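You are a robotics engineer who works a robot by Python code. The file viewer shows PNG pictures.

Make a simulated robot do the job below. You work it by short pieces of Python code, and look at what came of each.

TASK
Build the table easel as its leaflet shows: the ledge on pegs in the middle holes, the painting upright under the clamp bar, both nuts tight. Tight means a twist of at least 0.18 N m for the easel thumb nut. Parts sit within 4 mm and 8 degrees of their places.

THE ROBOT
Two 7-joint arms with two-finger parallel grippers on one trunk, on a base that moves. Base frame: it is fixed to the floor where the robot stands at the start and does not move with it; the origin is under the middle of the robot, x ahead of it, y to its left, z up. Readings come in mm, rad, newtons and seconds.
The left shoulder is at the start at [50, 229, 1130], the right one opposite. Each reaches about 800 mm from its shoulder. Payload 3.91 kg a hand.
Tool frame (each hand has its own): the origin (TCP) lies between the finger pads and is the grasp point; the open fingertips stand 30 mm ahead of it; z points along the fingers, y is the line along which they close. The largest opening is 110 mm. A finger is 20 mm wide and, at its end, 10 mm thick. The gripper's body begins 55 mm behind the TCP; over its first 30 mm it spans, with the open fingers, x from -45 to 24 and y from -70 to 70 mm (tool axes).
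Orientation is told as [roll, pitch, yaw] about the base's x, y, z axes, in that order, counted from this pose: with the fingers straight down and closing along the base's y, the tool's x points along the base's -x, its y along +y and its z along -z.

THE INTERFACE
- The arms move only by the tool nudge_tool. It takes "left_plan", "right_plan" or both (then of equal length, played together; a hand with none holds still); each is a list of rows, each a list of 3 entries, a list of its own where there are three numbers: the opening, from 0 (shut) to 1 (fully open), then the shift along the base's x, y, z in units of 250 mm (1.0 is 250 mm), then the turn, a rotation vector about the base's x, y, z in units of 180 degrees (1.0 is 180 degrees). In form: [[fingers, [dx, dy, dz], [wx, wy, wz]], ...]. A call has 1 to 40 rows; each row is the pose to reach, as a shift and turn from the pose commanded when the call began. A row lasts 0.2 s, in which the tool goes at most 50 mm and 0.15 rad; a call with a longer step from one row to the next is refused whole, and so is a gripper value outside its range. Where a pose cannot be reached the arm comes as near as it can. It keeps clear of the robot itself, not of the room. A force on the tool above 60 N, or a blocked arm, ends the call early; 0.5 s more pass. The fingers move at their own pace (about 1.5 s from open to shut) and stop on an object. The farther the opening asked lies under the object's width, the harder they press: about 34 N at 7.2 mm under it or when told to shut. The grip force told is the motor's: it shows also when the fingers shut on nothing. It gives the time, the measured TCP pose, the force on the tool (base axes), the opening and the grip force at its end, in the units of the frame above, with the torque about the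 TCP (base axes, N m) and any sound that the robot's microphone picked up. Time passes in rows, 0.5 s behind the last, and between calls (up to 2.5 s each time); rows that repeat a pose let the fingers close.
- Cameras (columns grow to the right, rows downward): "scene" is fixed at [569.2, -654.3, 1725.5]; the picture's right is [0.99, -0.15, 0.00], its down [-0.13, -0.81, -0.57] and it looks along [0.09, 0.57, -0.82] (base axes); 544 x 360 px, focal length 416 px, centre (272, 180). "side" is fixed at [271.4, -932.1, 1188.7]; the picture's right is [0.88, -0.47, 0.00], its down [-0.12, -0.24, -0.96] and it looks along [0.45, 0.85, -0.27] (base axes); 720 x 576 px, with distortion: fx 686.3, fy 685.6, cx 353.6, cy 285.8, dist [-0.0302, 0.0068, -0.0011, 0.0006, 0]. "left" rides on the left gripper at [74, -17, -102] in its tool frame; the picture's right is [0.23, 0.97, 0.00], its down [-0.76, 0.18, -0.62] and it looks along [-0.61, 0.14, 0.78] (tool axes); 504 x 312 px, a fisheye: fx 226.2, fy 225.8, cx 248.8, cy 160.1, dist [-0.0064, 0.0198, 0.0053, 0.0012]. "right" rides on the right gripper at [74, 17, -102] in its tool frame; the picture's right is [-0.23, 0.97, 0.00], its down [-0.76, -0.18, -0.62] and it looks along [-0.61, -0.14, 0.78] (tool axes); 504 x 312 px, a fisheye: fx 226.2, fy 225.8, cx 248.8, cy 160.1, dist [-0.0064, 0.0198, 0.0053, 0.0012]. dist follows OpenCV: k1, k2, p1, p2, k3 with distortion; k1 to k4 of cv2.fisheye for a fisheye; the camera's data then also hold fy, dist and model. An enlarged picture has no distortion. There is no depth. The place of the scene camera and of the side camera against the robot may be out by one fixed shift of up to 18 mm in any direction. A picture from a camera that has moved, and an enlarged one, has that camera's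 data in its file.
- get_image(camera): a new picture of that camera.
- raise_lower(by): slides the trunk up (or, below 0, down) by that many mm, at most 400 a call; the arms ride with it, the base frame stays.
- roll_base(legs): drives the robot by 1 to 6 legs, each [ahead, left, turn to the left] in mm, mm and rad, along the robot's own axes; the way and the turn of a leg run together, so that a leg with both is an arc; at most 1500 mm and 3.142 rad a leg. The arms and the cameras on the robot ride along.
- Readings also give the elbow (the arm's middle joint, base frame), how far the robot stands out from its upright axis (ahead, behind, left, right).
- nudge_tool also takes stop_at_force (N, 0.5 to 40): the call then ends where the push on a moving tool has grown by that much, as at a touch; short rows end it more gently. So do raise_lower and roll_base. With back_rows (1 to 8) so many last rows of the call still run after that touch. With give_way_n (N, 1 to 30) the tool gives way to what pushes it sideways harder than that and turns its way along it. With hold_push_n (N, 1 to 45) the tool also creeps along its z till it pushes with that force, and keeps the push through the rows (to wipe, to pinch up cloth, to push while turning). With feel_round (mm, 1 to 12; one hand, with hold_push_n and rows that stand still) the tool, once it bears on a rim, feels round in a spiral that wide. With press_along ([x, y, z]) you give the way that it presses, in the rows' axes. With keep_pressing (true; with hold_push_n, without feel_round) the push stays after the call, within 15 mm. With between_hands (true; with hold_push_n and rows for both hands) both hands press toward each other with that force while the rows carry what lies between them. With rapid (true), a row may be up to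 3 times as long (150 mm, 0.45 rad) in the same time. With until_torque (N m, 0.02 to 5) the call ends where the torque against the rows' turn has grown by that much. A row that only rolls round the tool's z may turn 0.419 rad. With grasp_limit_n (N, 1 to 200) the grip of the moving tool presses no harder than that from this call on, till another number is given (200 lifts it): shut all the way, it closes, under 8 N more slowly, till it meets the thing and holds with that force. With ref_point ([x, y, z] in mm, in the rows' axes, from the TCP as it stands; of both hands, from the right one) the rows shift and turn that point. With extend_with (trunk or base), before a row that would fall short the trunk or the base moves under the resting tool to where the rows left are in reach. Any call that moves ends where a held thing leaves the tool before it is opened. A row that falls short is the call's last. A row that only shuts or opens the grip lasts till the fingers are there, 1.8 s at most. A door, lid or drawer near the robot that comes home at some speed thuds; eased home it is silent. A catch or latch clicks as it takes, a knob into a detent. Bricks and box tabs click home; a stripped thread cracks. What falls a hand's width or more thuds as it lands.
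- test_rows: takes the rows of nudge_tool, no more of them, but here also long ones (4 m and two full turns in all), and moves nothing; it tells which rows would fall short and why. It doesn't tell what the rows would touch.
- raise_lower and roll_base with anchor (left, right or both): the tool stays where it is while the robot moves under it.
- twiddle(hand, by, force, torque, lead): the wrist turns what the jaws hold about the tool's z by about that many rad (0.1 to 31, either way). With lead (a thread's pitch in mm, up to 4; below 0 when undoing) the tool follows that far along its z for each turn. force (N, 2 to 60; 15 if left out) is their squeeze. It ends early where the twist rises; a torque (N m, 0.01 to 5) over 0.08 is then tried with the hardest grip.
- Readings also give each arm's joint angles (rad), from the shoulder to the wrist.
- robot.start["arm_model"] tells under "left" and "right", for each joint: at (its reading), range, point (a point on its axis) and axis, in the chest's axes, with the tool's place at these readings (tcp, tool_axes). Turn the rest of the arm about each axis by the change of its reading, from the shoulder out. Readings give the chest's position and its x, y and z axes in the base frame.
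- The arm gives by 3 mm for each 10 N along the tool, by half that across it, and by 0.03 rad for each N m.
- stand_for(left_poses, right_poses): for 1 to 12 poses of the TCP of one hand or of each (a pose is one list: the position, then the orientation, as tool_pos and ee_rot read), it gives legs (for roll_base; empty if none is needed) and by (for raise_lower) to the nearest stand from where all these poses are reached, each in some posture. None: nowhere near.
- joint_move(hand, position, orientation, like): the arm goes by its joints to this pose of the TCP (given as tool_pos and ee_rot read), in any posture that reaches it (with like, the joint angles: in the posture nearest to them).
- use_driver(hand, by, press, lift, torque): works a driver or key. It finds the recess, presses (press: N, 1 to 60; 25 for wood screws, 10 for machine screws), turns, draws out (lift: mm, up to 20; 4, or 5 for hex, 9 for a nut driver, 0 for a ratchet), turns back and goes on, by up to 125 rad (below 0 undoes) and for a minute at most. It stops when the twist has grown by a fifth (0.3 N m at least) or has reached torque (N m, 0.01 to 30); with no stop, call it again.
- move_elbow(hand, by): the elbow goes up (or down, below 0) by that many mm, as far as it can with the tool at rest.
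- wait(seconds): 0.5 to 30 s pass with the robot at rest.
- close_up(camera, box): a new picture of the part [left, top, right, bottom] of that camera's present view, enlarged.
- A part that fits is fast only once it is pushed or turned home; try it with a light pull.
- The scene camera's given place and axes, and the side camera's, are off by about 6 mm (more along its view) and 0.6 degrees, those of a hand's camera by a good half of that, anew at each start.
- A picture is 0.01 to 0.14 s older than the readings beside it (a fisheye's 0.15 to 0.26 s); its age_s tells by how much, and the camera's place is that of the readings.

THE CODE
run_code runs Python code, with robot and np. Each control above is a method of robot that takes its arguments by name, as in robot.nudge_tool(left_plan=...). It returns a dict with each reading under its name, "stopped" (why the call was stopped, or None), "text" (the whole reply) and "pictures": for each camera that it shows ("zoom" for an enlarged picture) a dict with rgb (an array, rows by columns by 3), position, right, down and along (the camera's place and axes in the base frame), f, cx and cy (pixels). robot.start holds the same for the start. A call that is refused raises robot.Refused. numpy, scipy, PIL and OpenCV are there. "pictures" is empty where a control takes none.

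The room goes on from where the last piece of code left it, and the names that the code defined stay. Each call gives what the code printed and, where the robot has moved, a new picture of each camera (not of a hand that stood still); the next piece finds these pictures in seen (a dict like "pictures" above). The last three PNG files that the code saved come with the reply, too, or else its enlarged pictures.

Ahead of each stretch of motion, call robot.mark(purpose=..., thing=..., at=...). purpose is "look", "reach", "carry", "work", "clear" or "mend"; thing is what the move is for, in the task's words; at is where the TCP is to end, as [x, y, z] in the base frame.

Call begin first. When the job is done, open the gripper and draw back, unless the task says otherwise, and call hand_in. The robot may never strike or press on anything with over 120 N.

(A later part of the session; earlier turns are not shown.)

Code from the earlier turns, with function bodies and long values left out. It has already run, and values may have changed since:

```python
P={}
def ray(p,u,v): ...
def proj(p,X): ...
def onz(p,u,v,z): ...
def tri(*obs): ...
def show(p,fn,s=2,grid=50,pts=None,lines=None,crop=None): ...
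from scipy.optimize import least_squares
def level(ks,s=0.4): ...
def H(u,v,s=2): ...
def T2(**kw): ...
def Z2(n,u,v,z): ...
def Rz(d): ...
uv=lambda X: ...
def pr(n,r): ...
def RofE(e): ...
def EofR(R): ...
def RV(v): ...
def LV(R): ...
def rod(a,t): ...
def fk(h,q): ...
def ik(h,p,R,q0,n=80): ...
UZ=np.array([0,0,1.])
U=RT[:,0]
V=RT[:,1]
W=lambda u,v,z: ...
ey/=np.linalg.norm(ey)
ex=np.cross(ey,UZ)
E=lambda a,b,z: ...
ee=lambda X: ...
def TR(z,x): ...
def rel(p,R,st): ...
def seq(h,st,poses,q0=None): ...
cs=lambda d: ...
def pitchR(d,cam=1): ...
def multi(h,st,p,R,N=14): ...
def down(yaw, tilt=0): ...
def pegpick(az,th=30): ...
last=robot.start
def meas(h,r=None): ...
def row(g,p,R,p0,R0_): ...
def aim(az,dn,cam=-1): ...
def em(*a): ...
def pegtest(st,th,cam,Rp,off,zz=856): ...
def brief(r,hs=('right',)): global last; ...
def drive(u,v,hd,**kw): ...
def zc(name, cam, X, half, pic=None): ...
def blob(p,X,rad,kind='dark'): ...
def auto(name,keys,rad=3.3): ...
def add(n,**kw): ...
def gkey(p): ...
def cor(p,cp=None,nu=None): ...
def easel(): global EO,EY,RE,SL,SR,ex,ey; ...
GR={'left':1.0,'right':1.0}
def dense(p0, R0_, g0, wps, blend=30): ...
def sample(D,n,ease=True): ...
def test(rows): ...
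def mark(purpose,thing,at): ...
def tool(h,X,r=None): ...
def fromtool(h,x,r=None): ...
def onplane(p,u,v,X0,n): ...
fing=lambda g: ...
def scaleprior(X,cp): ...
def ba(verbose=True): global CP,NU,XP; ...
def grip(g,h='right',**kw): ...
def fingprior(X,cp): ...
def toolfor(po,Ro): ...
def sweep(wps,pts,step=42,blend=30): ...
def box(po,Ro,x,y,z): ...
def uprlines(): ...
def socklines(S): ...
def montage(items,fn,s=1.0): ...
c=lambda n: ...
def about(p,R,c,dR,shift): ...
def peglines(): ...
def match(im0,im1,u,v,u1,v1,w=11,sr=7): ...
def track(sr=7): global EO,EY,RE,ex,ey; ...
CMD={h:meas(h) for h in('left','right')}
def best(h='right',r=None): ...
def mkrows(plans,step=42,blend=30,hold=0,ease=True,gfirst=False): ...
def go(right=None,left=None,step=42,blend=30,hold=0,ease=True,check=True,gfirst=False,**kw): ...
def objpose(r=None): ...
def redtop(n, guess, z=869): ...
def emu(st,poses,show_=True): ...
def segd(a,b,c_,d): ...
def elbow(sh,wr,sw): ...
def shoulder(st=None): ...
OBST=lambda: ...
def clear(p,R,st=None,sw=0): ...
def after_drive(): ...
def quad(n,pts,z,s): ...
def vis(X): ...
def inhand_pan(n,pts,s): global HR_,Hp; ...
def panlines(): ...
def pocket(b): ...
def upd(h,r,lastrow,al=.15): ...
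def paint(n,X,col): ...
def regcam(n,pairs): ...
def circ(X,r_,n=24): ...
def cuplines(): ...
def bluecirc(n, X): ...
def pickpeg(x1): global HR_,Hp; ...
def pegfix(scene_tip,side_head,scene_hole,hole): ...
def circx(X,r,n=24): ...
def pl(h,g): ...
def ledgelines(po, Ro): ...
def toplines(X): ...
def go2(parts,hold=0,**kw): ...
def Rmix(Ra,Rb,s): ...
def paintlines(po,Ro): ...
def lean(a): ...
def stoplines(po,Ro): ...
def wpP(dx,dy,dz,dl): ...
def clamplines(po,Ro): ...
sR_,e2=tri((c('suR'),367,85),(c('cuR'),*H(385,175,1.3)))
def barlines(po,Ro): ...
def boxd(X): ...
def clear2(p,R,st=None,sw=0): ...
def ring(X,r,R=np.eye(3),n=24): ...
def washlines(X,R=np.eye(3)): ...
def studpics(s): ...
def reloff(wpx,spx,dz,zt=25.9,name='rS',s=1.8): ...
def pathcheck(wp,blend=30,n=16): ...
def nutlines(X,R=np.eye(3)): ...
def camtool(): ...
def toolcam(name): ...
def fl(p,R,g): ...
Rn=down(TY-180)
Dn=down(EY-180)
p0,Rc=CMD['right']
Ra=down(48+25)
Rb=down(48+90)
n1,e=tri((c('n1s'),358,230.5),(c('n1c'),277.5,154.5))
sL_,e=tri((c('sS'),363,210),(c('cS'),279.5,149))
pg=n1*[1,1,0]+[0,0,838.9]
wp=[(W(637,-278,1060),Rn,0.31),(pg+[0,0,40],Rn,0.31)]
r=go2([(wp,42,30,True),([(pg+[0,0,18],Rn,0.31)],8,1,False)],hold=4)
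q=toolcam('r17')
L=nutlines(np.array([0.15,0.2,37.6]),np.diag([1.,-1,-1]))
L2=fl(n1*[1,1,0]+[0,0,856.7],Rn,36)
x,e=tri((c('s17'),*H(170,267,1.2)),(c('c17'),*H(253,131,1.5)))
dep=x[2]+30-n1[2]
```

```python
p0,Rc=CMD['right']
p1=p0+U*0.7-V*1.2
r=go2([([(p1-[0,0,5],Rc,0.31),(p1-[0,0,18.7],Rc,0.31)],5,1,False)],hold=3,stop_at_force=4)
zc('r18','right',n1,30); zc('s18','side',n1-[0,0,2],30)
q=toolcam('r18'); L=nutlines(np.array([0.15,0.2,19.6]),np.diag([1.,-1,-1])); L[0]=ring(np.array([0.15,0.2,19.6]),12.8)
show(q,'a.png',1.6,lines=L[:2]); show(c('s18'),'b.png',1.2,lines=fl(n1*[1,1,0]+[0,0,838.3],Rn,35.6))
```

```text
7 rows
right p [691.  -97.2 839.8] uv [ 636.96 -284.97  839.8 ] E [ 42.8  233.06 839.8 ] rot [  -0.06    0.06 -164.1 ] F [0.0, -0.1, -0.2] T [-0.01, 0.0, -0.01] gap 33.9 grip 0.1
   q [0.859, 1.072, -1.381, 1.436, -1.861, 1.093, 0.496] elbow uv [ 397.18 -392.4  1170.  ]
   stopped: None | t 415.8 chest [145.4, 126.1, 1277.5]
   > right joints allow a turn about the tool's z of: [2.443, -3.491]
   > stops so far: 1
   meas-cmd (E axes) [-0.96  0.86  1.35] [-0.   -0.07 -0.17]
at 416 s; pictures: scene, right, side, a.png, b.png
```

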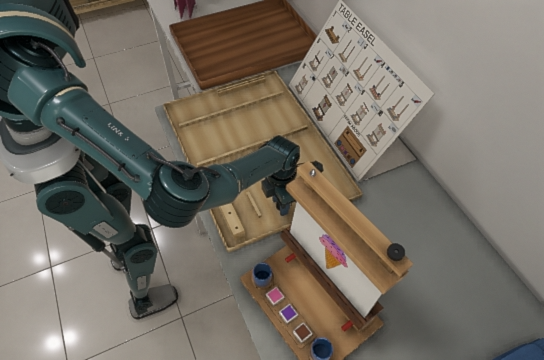

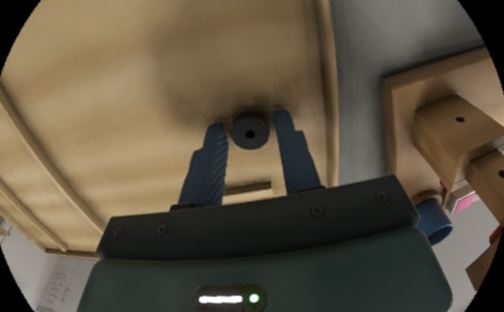

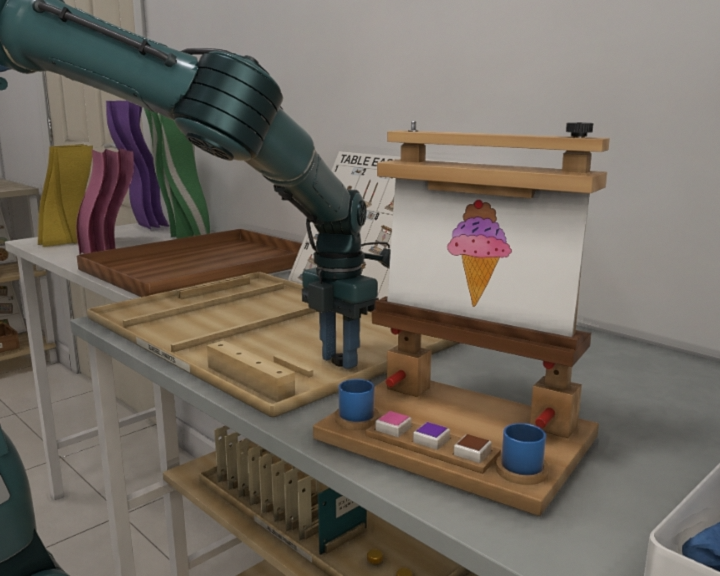

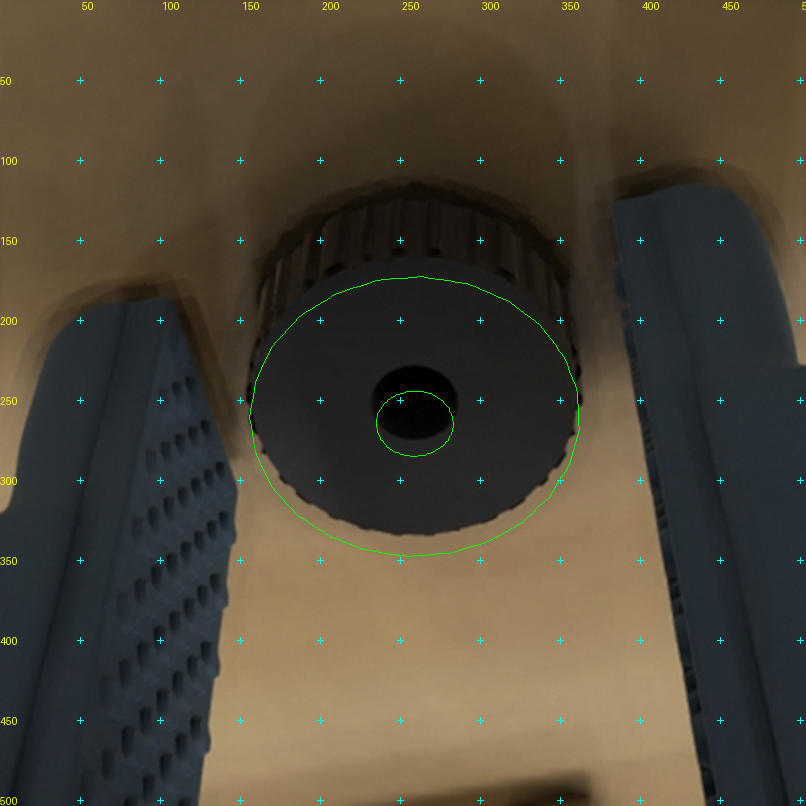

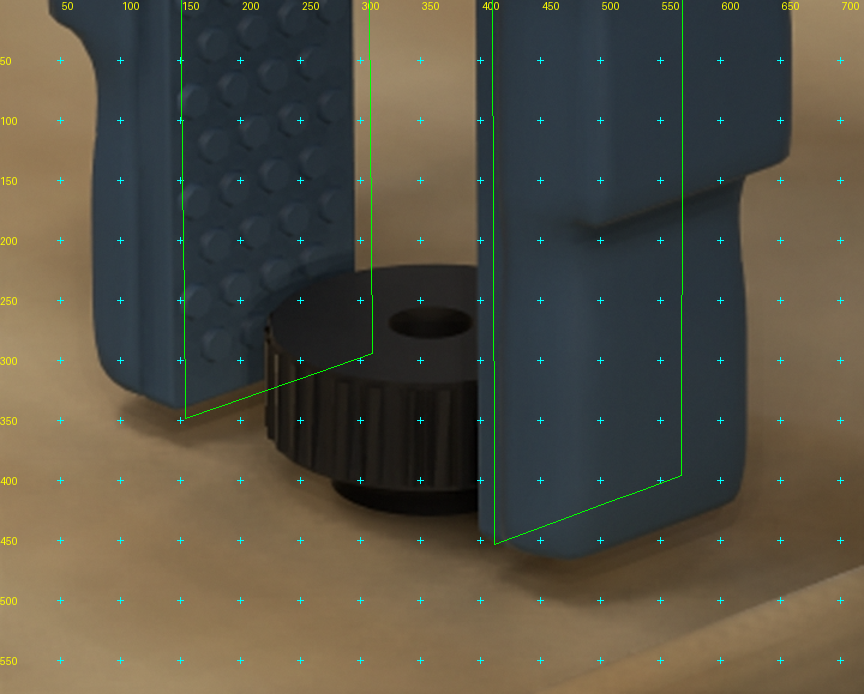

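```python
p0,Rc=CMD['right']
r=go2([([(p0+U*0.95-[0,0,0.6],Rc,0.31)],1.2,1,False)],stop_at_force=4)
grip(0,grasp_limit_n=200)
zc('r18','right',n1,30); q=toolcam('r18'); show(q,'a.png',1.6,lines=L[:2])
zc('s18','side',n1-[0,0,2],30); show(c('s18'),'b.png',1.2,lines=fl(n1*[1,1,0]+[0,0,838.3],Rn,25.6))
```

```text
1 rows
right p [692.8 -98.5 838.3] uv [ 638.33 -286.72  838.3 ] E [ 43.79 231.07 838.3 ] rot [  -0.06    0.06 -164.1 ] F [-0.5, 0.7, 0.2] T [0.0, -0.02, 0.01] gap 33.9 grip 0.1
   q [0.859, 1.068, -1.381, 1.426, -1.859, 1.093, 0.489] elbow uv [ 396.79 -392.29 1170.5 ]
   stopped: None | t 416.4 chest [145.4, 126.1, 1277.5]
   > right joints allow a turn about the tool's z of: [2.443, -3.491]
   > stops so far: 1
   meas-cmd (E axes) [-0.92 -0.71  0.44] [-0.02 -0.01 -0.13]
right p [693.  -95.3 838.4] uv [ 639.41 -283.7   838.4 ] E [ 45.45 233.81 838.4 ] rot [  -0.06    0.06 -164.1 ] F [-0.4, 0.5, 0.0] T [0.11, 0.0, 0.01] gap 24.2 grip 34.0
   q [0.859, 1.066, -1.381, 1.424, -1.859, 1.093, 0.49] elbow uv [ 392.33 -391.52 1172.2 ]
   stopped: None | t 417.0 chest [145.4, 126.1, 1277.5]
   > right joints allow a turn about the tool's z of: [2.443, -3.491]
   > stops so far: 1
at 417 s; pictures: scene, right, side, a.png, b.png
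```

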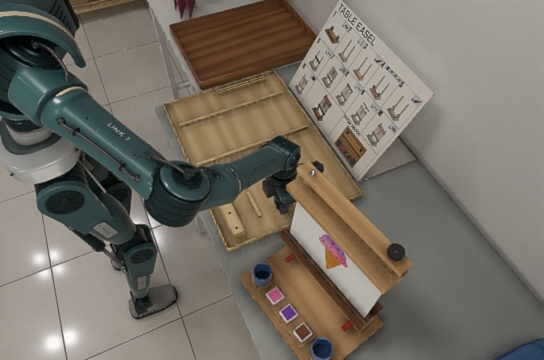

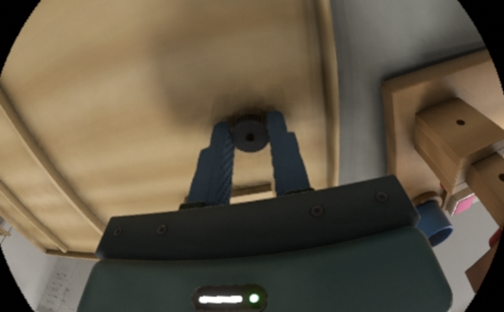

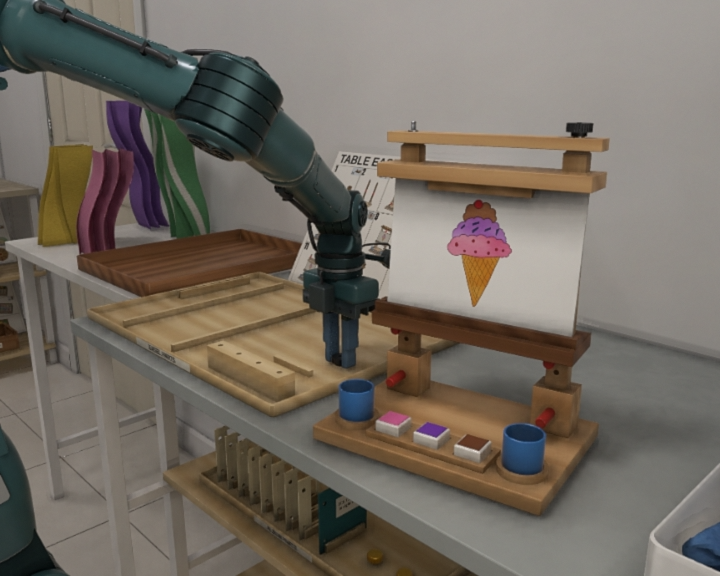

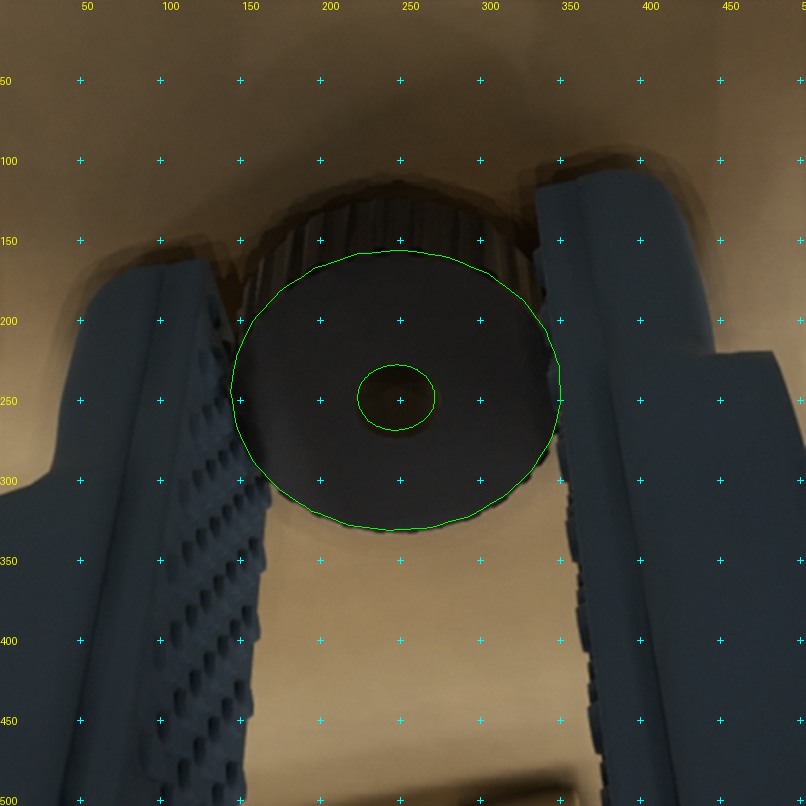

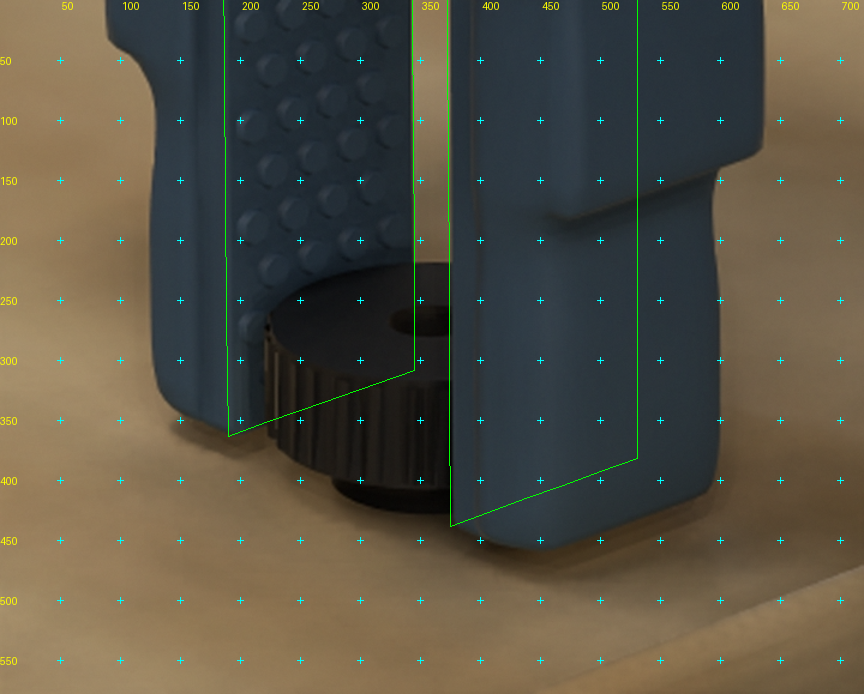

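```python
p0,Rc=CMD['right']
pt=sL_*[1,1,0]+ex*0.6-ey*0.7+[0,0,1189.0]
mark('carry','thumb nut',pt-[0,0,10])
wp=[(p0+[0,0,200]+V*5,Rn,0),(W(634,-310,1208),Rmix(Rn,Dn,.7),0),(pt+[0,0,20],Dn,0)]
pathcheck(wp,50,12)
r=go2([(wp,42,50,True),([(pt+[0,0,6],Dn,0)],7,1,False),([(pt,Dn,0)],3,1,False)],hold=4)
studpics(sL_)
```

```text
[ 639.54 -285.42  862.74] 45 51
[ 639.54 -284.3   907.75] 48 55
[ 639.54 -283.17  952.76] 53 62
[ 639.52 -282.16  997.77] 65 61
[ 639.04 -283.89 1042.75] 88 52
[ 637.93 -289.46 1087.39] 114 45
[ 636.48 -297.01 1131.75] 142 57
[ 634.86 -306.49 1175.63] 172 67
[ 631.26 -338.27 1205.15] 191 49
[ 626.82 -382.75 1208.61] 191 25
[ 623.72 -414.12 1208.87] 191 24
[ 622.17 -429.8  1209.  ] 192 24
23 rows
right p [ 716.1 -240.1 1190.2] uv [ 621.46 -429.23 1190.2 ] E [  -1.41   94.88 1190.2 ] rot [  -0.17    0.   -152.23] F [-0.3, 1.2, -1.1] T [0.0, -0.04, 0.0] gap 24.2 grip 34.2
   q [1.44, 1.408, -1.077, 1.436, -1.641, 1.93, -0.101] elbow uv [ 339.46 -436.95 1275.4 ]
   stopped: None | t 421.7 chest [146.2, 126.1, 1276.3]
   > right joints allow a turn about the tool's z of: [2.967, -2.793]
   > stops so far: 1
   meas-cmd (E axes) [ 0.27 -0.05  1.42] [0.18 0.02 0.01]
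at 422 s; pictures: scene, right, side, a.png, b.png, c.png
```

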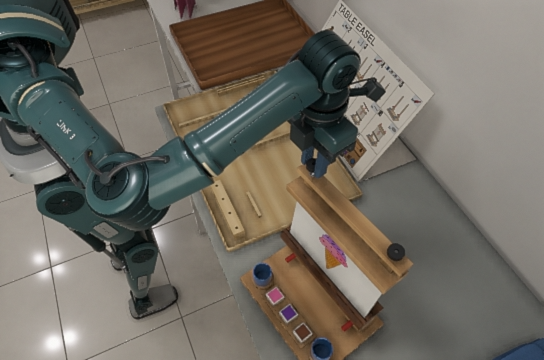

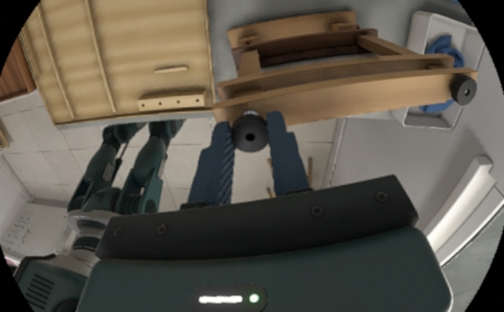

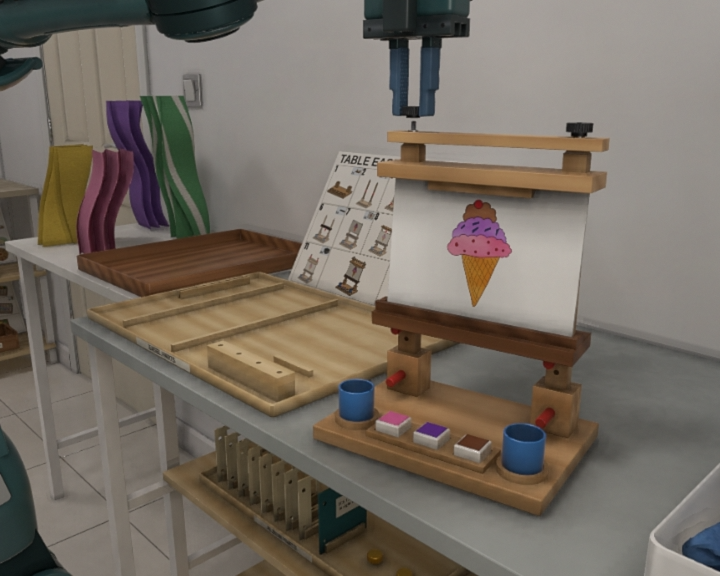

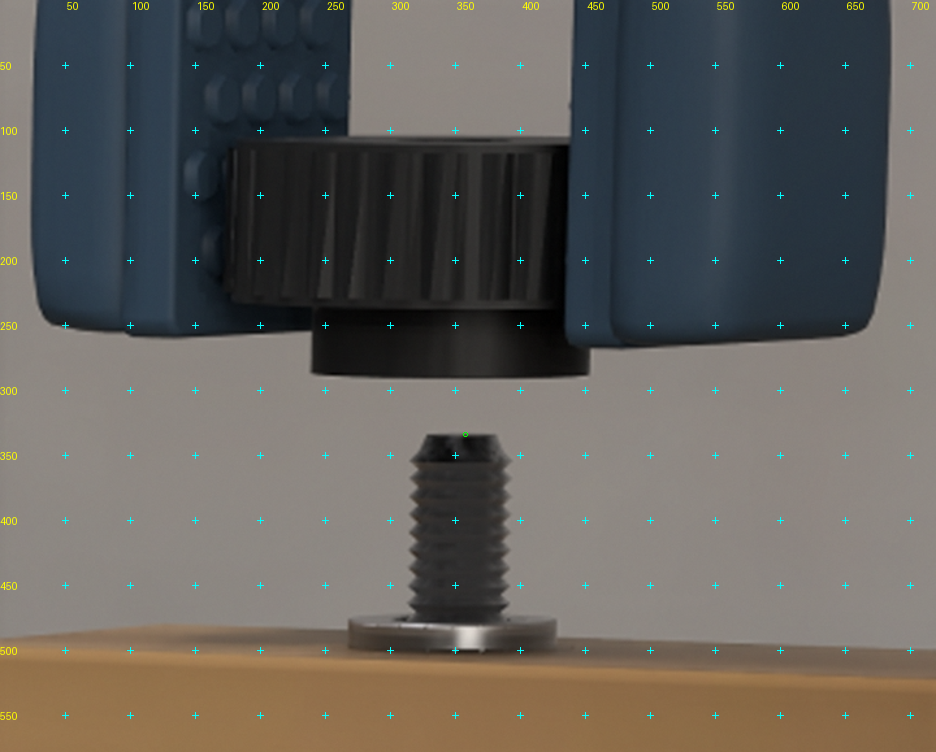

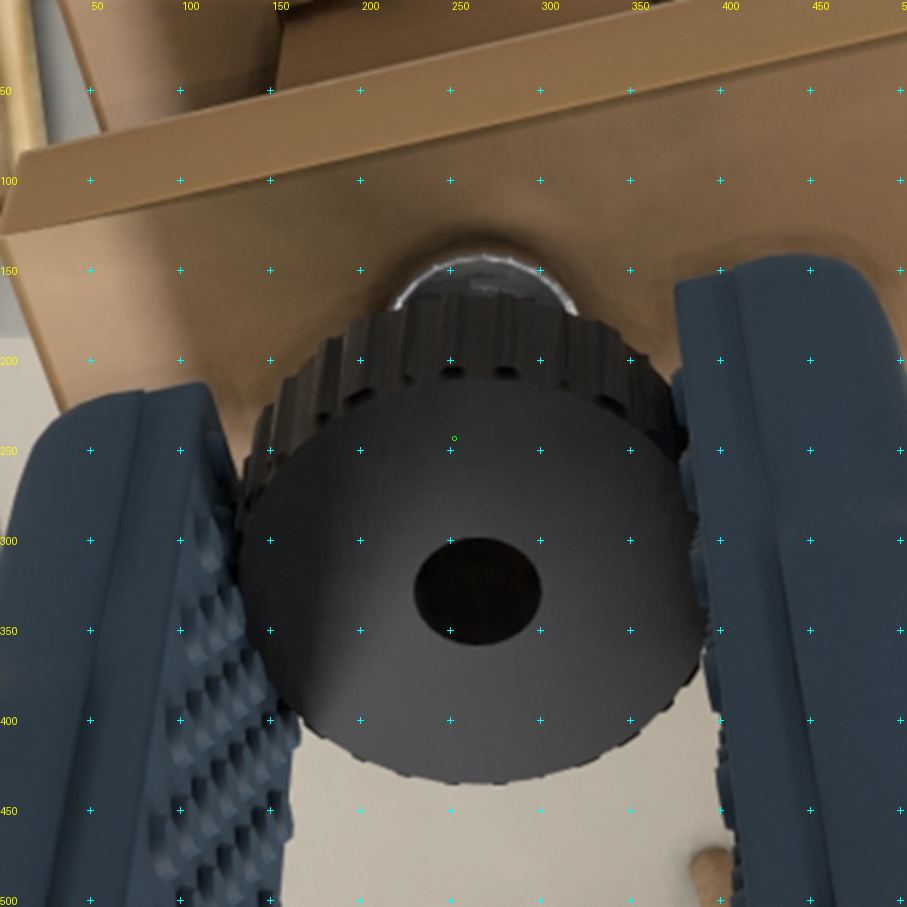

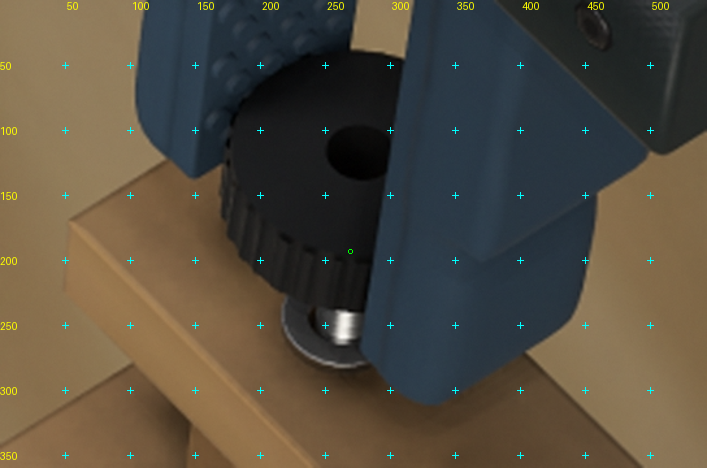

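```python
nt,e=tri((c('sS'),*H(455.5,140,1.3)),(c('cS'),*H(359,152,1.3))); print('nut top',ee(nt),e,'stud',ee(sL_))
nb=onplane(c('sS'),*H(450.5,374,1.3),sL_,ex); st_=onplane(c('sS'),*H(462,434,1.3),sL_,ex); print(ee(nb),ee(st_))
q=toolcam('rS'); dep=19.6+13+(nb[2]-1141.0)
pts=np.array([onz(q,*H(*k,1.8),dep)[:2] for k in((393,308),(430,269),(484,254),(540,270),(578,315))])
f_=least_squares(lambda x:np.linalg.norm(pts-x,axis=1)-6.0,[0,0]); print('washer in tool',f_.x,f_.fun)
print('nut in tool',onz(q,*H(478,591,1.8),19.6))
```

```text
nut top [  -2.18   95.31 1169.39] [0.2, 0.2] stud [  -1.43   94.87 1153.08]
[  -1.43   95.96 1156.43] [  -1.43   95.11 1153.09]
washer in tool [-0.6   0.54] [ 0.03 -0.01  0.   -0.02  0.03]
nut in tool [-0.07  0.2  19.6 ]
at 422 s; pictures: none, as the robot has not moved
```

```python
p0,Rc=CMD['right']
p1=p0+ex*0.45-ey*0.55
r=go2([([(p1-[0,0,2],Rc,0)],2.2,1,False),([(p1-[0,0,9],Rc,0)],1.2,1,False),([(p1-[0,0,13],Rc,0)],0.8,1,False)],stop_at_force=3)
zc('sS','side',sL_+[0,0,3],22); show(c('sS'),'a.png',1.3,pts=[sL_])
```

```text
13 rows
right p [ 717.1 -239.9 1180.4] uv [ 622.48 -429.31 1180.4 ] E [  -0.44   94.59 1180.4 ] rot [  -0.06    0.   -152.23] F [0.4, -0.4, 0.2] T [-0.03, -0.01, 0.0] gap 24.2 grip 34.0
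   q [1.417, 1.417, -1.086, 1.443, -1.637, 1.899, -0.101] elbow uv [ 338.9  -441.78 1274.2 ]
   stopped: stopped in row 13 (right hand): the force on the tool changed by as much as was asked; the commanded pose now lies on the row's line, as far along as the tool got | t 424.9 chest [146.1, 126.1, 1276.3]
   > right joints allow a turn about the tool's z of: [2.967, -2.793]
   > stops so far: 1
   > stopped in row 13 (right hand): the force on the tool changed by as much as was asked; the commanded pose now lies on the row's line, as far along as the tool got
   meas-cmd (E axes) [ 0.35 -0.06  4.24] [ 0.07  0.03 -0.02]
at 425 s; pictures: scene, right, side, a.png
```

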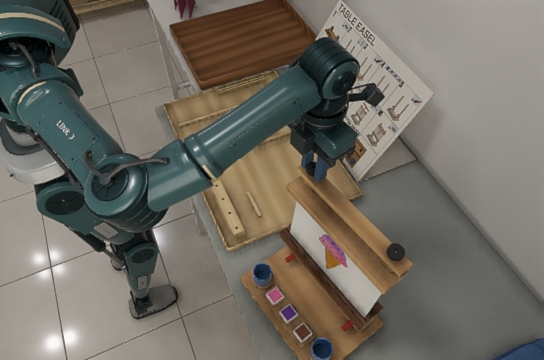

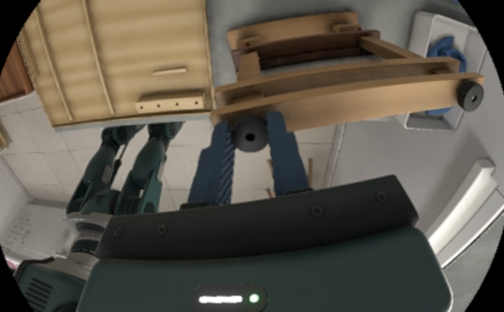

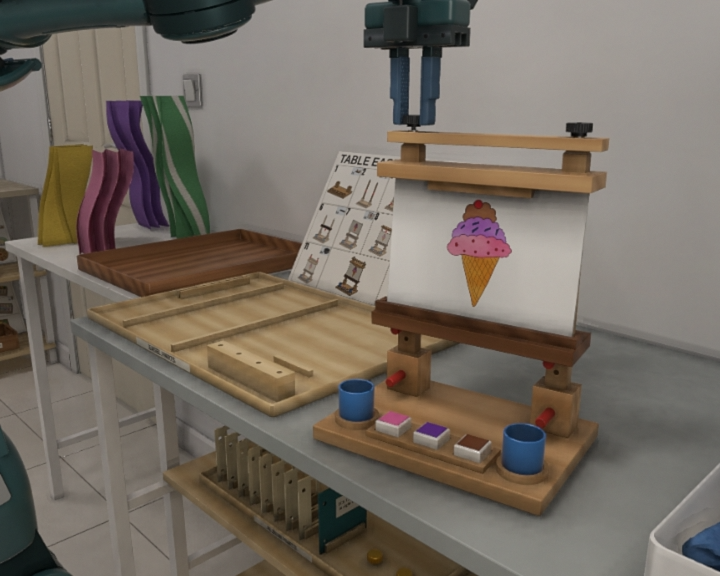

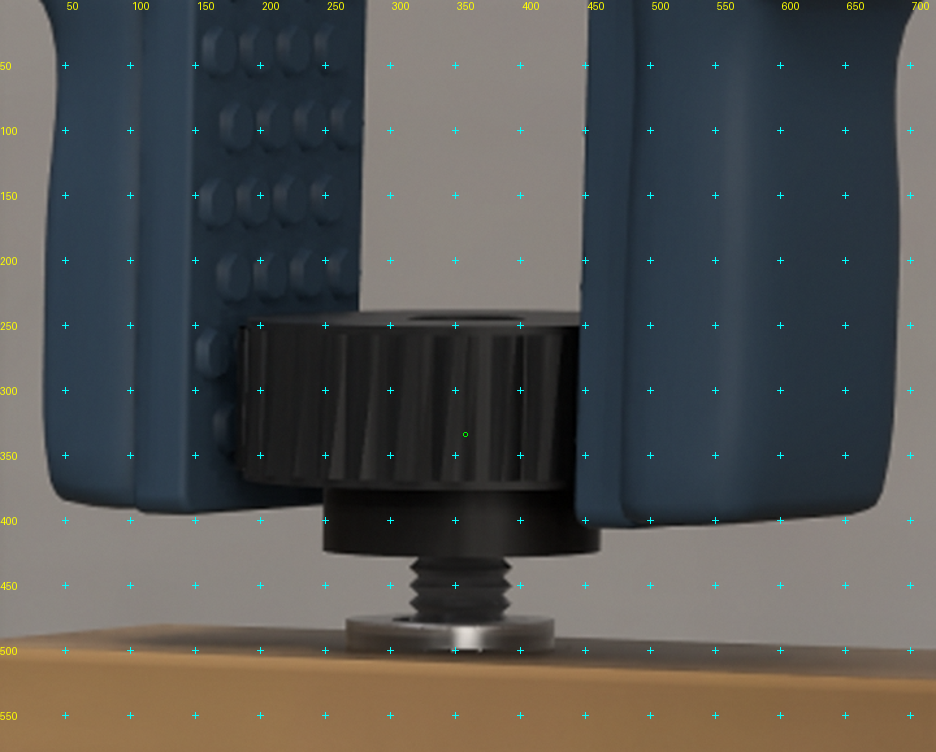

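```python
mark('work','easel thumb nut',sL_*[1,1,0]+[0,0,1176])
r=robot.twiddle(hand='right',by=31,force=15,torque=0.26,lead=1.0); brief(r); after_drive()
zc('sS','side',sL_+[0,0,3],22); show(c('sS'),'a.png',1.3,pts=[sL_])
zc('sS2','side',sR_+[0,0,3],22); show(c('sS2'),'b.png',1.3,pts=[sR_])
```

```text
right p [ 717.2 -241.6 1175. ] uv [ 622.1  -430.97 1175.  ] E [  -1.14   93.04 1175.  ] rot [ 0.46  0.06 56.95] F [-0.1, 0.2, 0.1] T [0.01, -0.03, 0.02] gap 38.2 grip 0.1
   q [0.988, 1.337, -0.541, 1.436, -1.77, 2.009, 2.508] elbow uv [ 350.56 -433.49 1242.2 ]
   stopped: None | t 483.5 chest [146.2, 126.1, 1276.3]
   > stops so far: 1
   > fingers rolled: 18.326
   > strokes: 7
at 484 s; pictures: scene, right, side, a.png, b.png
```

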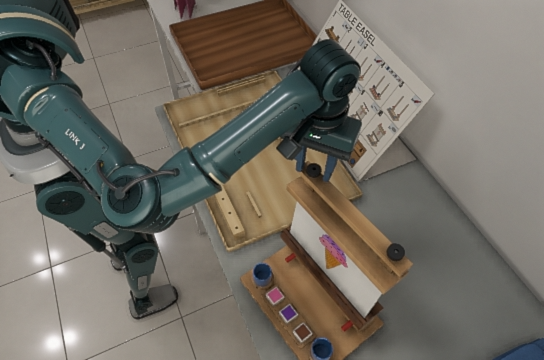

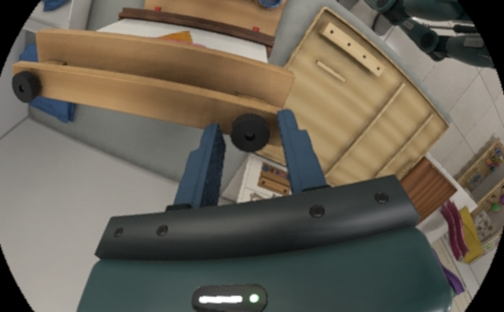

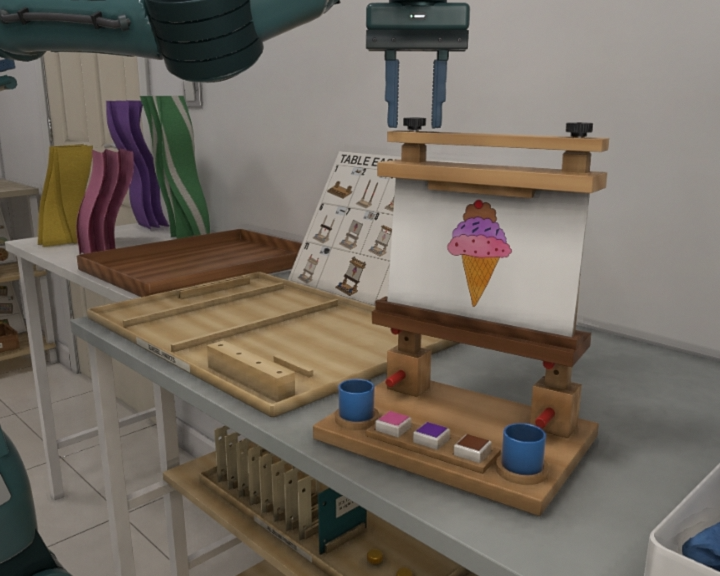

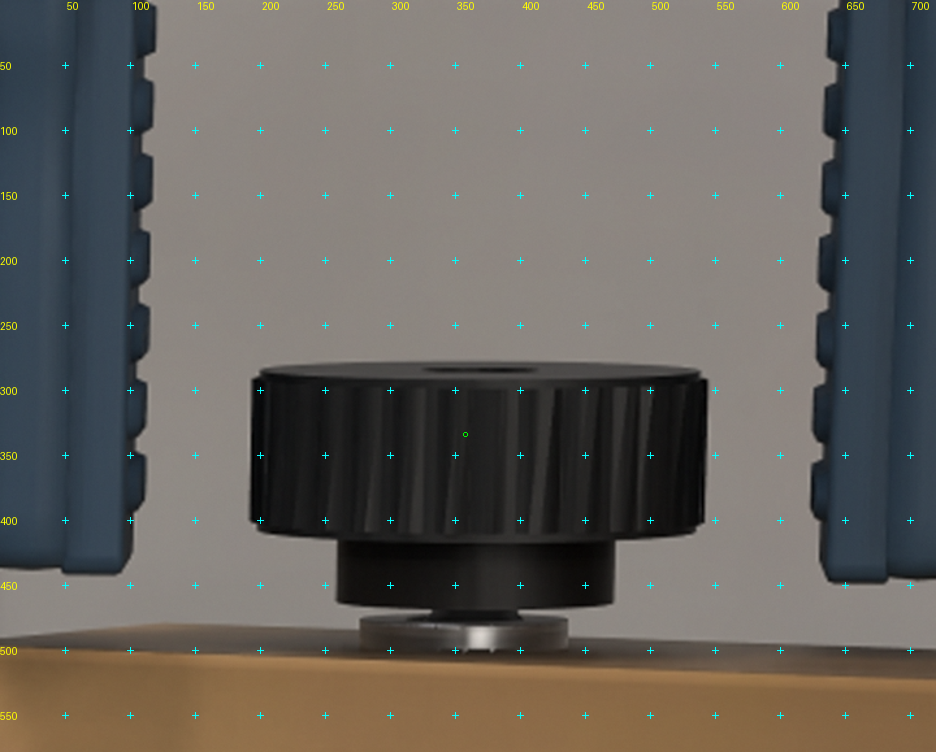

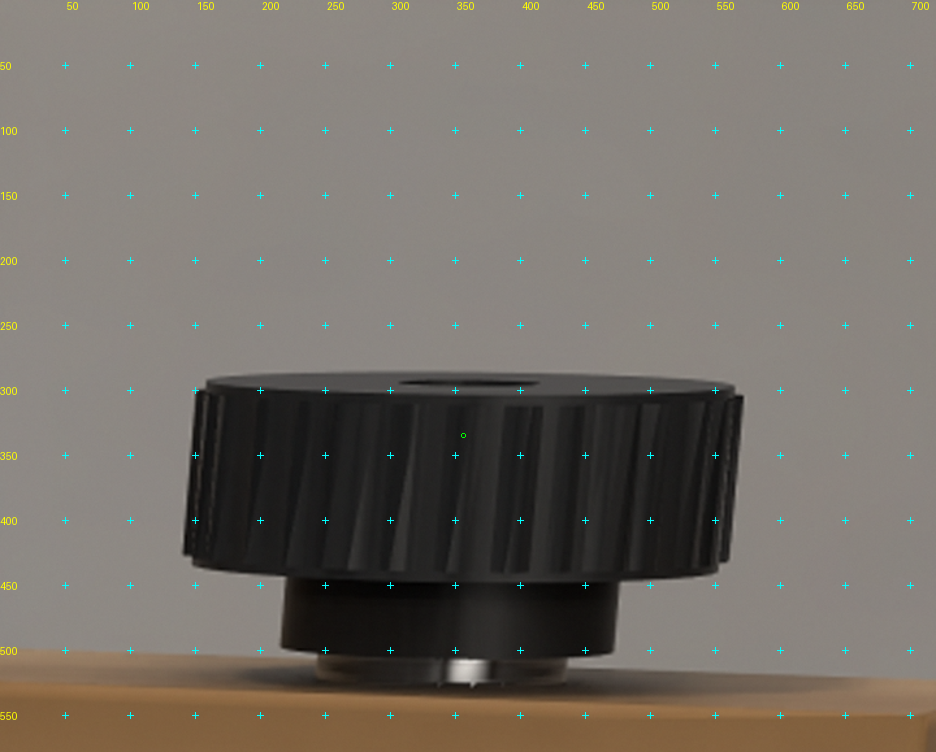

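```python
r=robot.move_elbow(hand='right',by=45); brief(r); after_drive()
zc('sS','side',sL_+[0,0,3],22); show(c('sS'),'a.png',1.3,pts=[sL_])
zc('rS','right',sL_+[0,0,3],25); q=toolcam('rS'); show(q,'b.png',1.6,lines=L[:2])
```

```text
right p [ 717.  -241.7 1175. ] uv [ 621.88 -431.01 1175.  ] E [  -1.36   93.04 1175.  ] rot [ 0.46  0.06 56.95] F [0.4, -0.2, 0.2] T [0.0, 0.02, 0.02] gap 38.2 grip 0.1
   q [1.276, 1.405, -0.937, 1.44, -1.662, 1.909, 2.524] elbow uv [ 340.16 -434.54 1271.3 ]
   stopped: None | t 485.0 chest [145.0, 126.0, 1278.7]
   > stops so far: 1
at 485 s; pictures: scene, side, a.png, b.png
```

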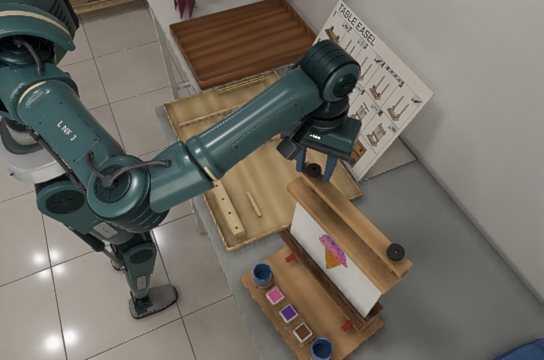

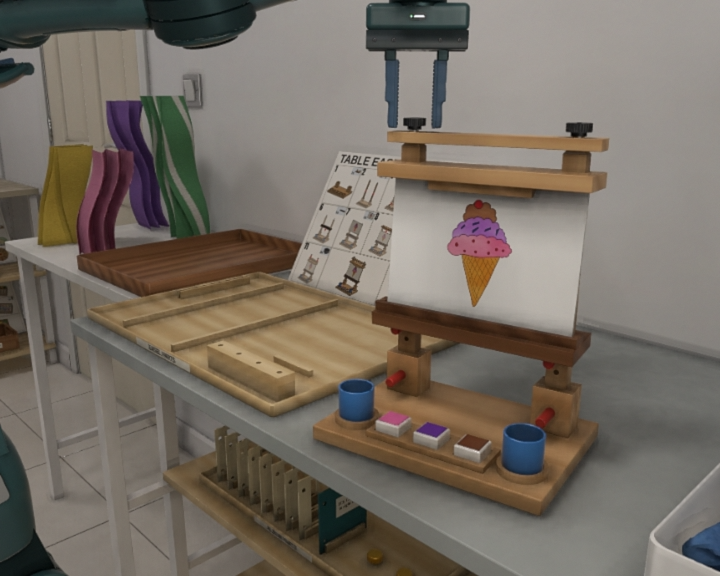

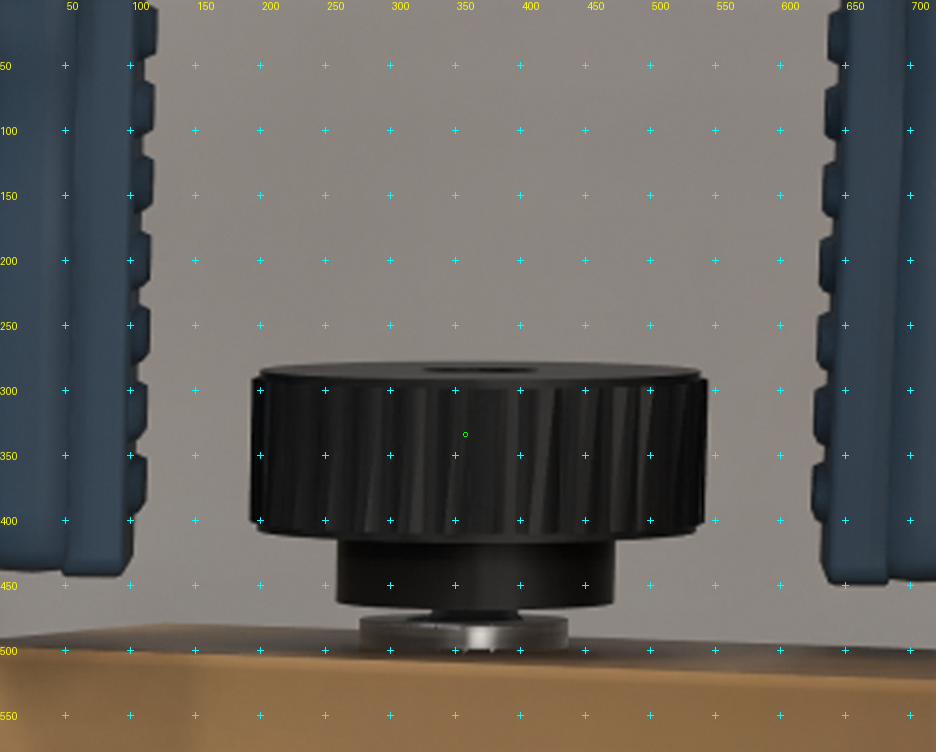

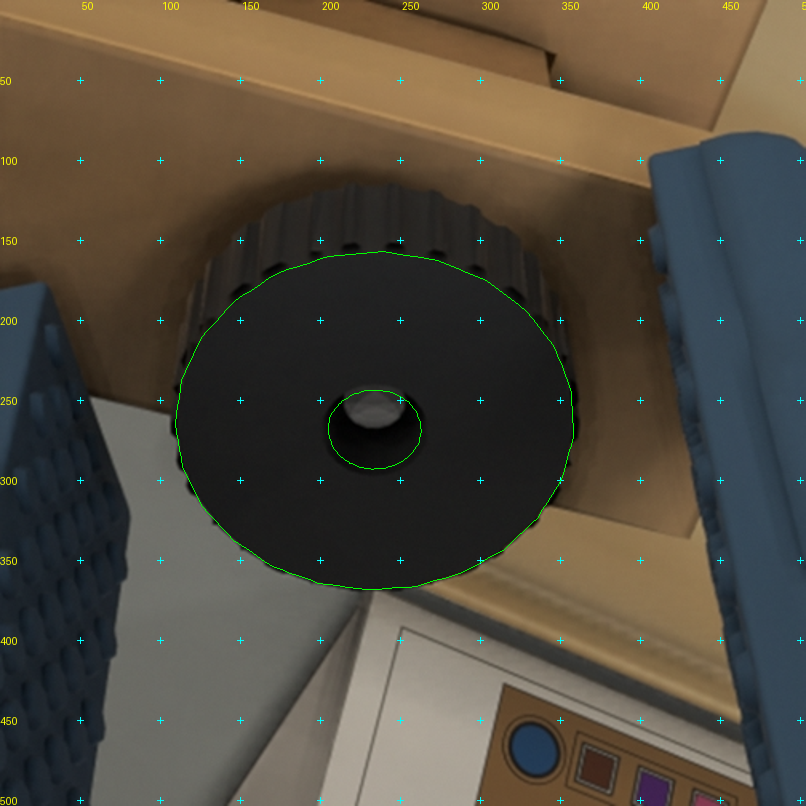

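```python
r=robot.twiddle(hand='right',by=13,force=15,torque=0.26,lead=1.0); brief(r); after_drive()
zc('sS','side',sL_+[0,0,3],22); show(c('sS'),'a.png',1.3,pts=[sL_])
zc('sS2','side',sR_+[0,0,3],22); show(c('sS2'),'b.png',1.3,pts=[sR_])
```

```text
right p [ 716.8 -240.9 1176.2] uv [ 621.91 -430.19 1176.2 ] E [  -1.17   93.84 1176.2 ] rot [  -0.34   -0.63 -130.12] F [-0.2, 0.1, 1.2] T [0.05, -0.04, 0.0] gap 38.6 grip 0.0
   q [1.056, 1.367, -0.66, 1.443, -1.733, 1.969, -0.501] elbow uv [ 344.85 -435.59 1253.7 ]
   stopped: the twist at the wrist rose to the torque asked for | t 539.4 chest [145.1, 126.0, 1278.7]
   > stops so far: 1
   > fingers rolled: 9.495
   > strokes: 6
   > stopped: the twist at the wrist rose to the torque asked for
at 539 s; pictures: scene, right, side, a.png, b.png
```

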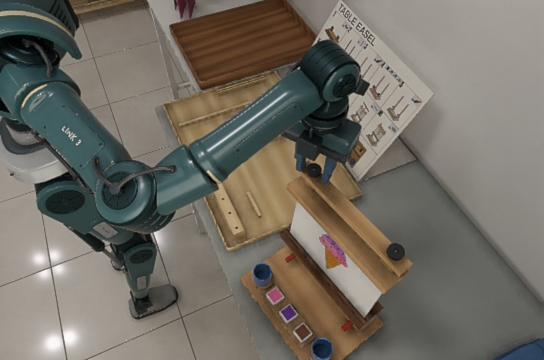

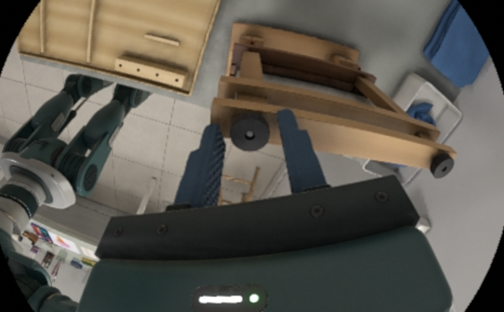

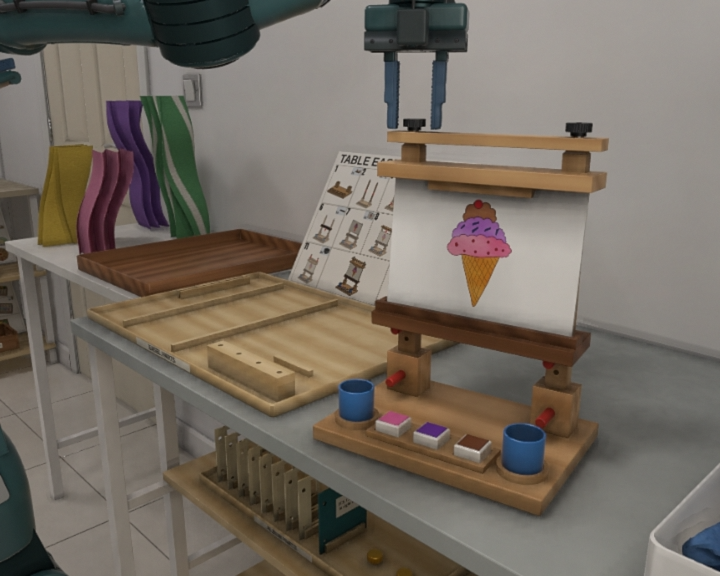

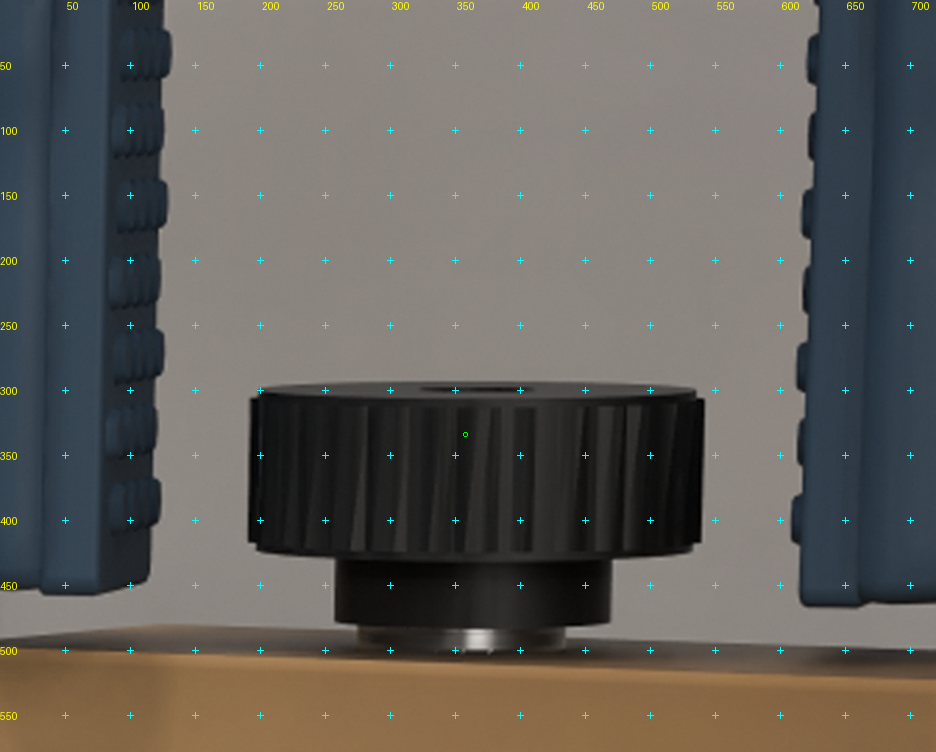

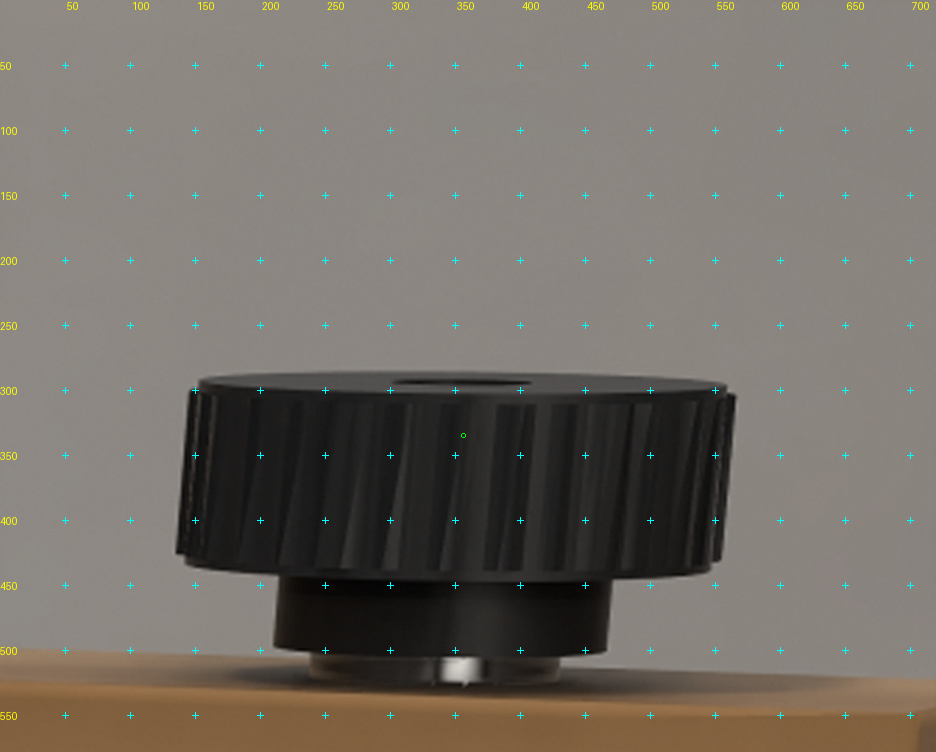

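```python
zc('f1','side',E(-20,-95,885),75); zc('f2','side',E(-20,95,885),75); zc('f3','scene',E(-80,0,830),170); zc('f4','side',E(-10,0,1000),240)
montage([(P['f2'],dict(grid=0)),(P['f1'],dict(grid=0))],'a.png',1.05); show(c('f3'),'b.png',2,grid=0); show(c('f4'),'c.png',1.5,grid=0)
```

```text
at 539 s; pictures: a.png, b.png, c.png
```

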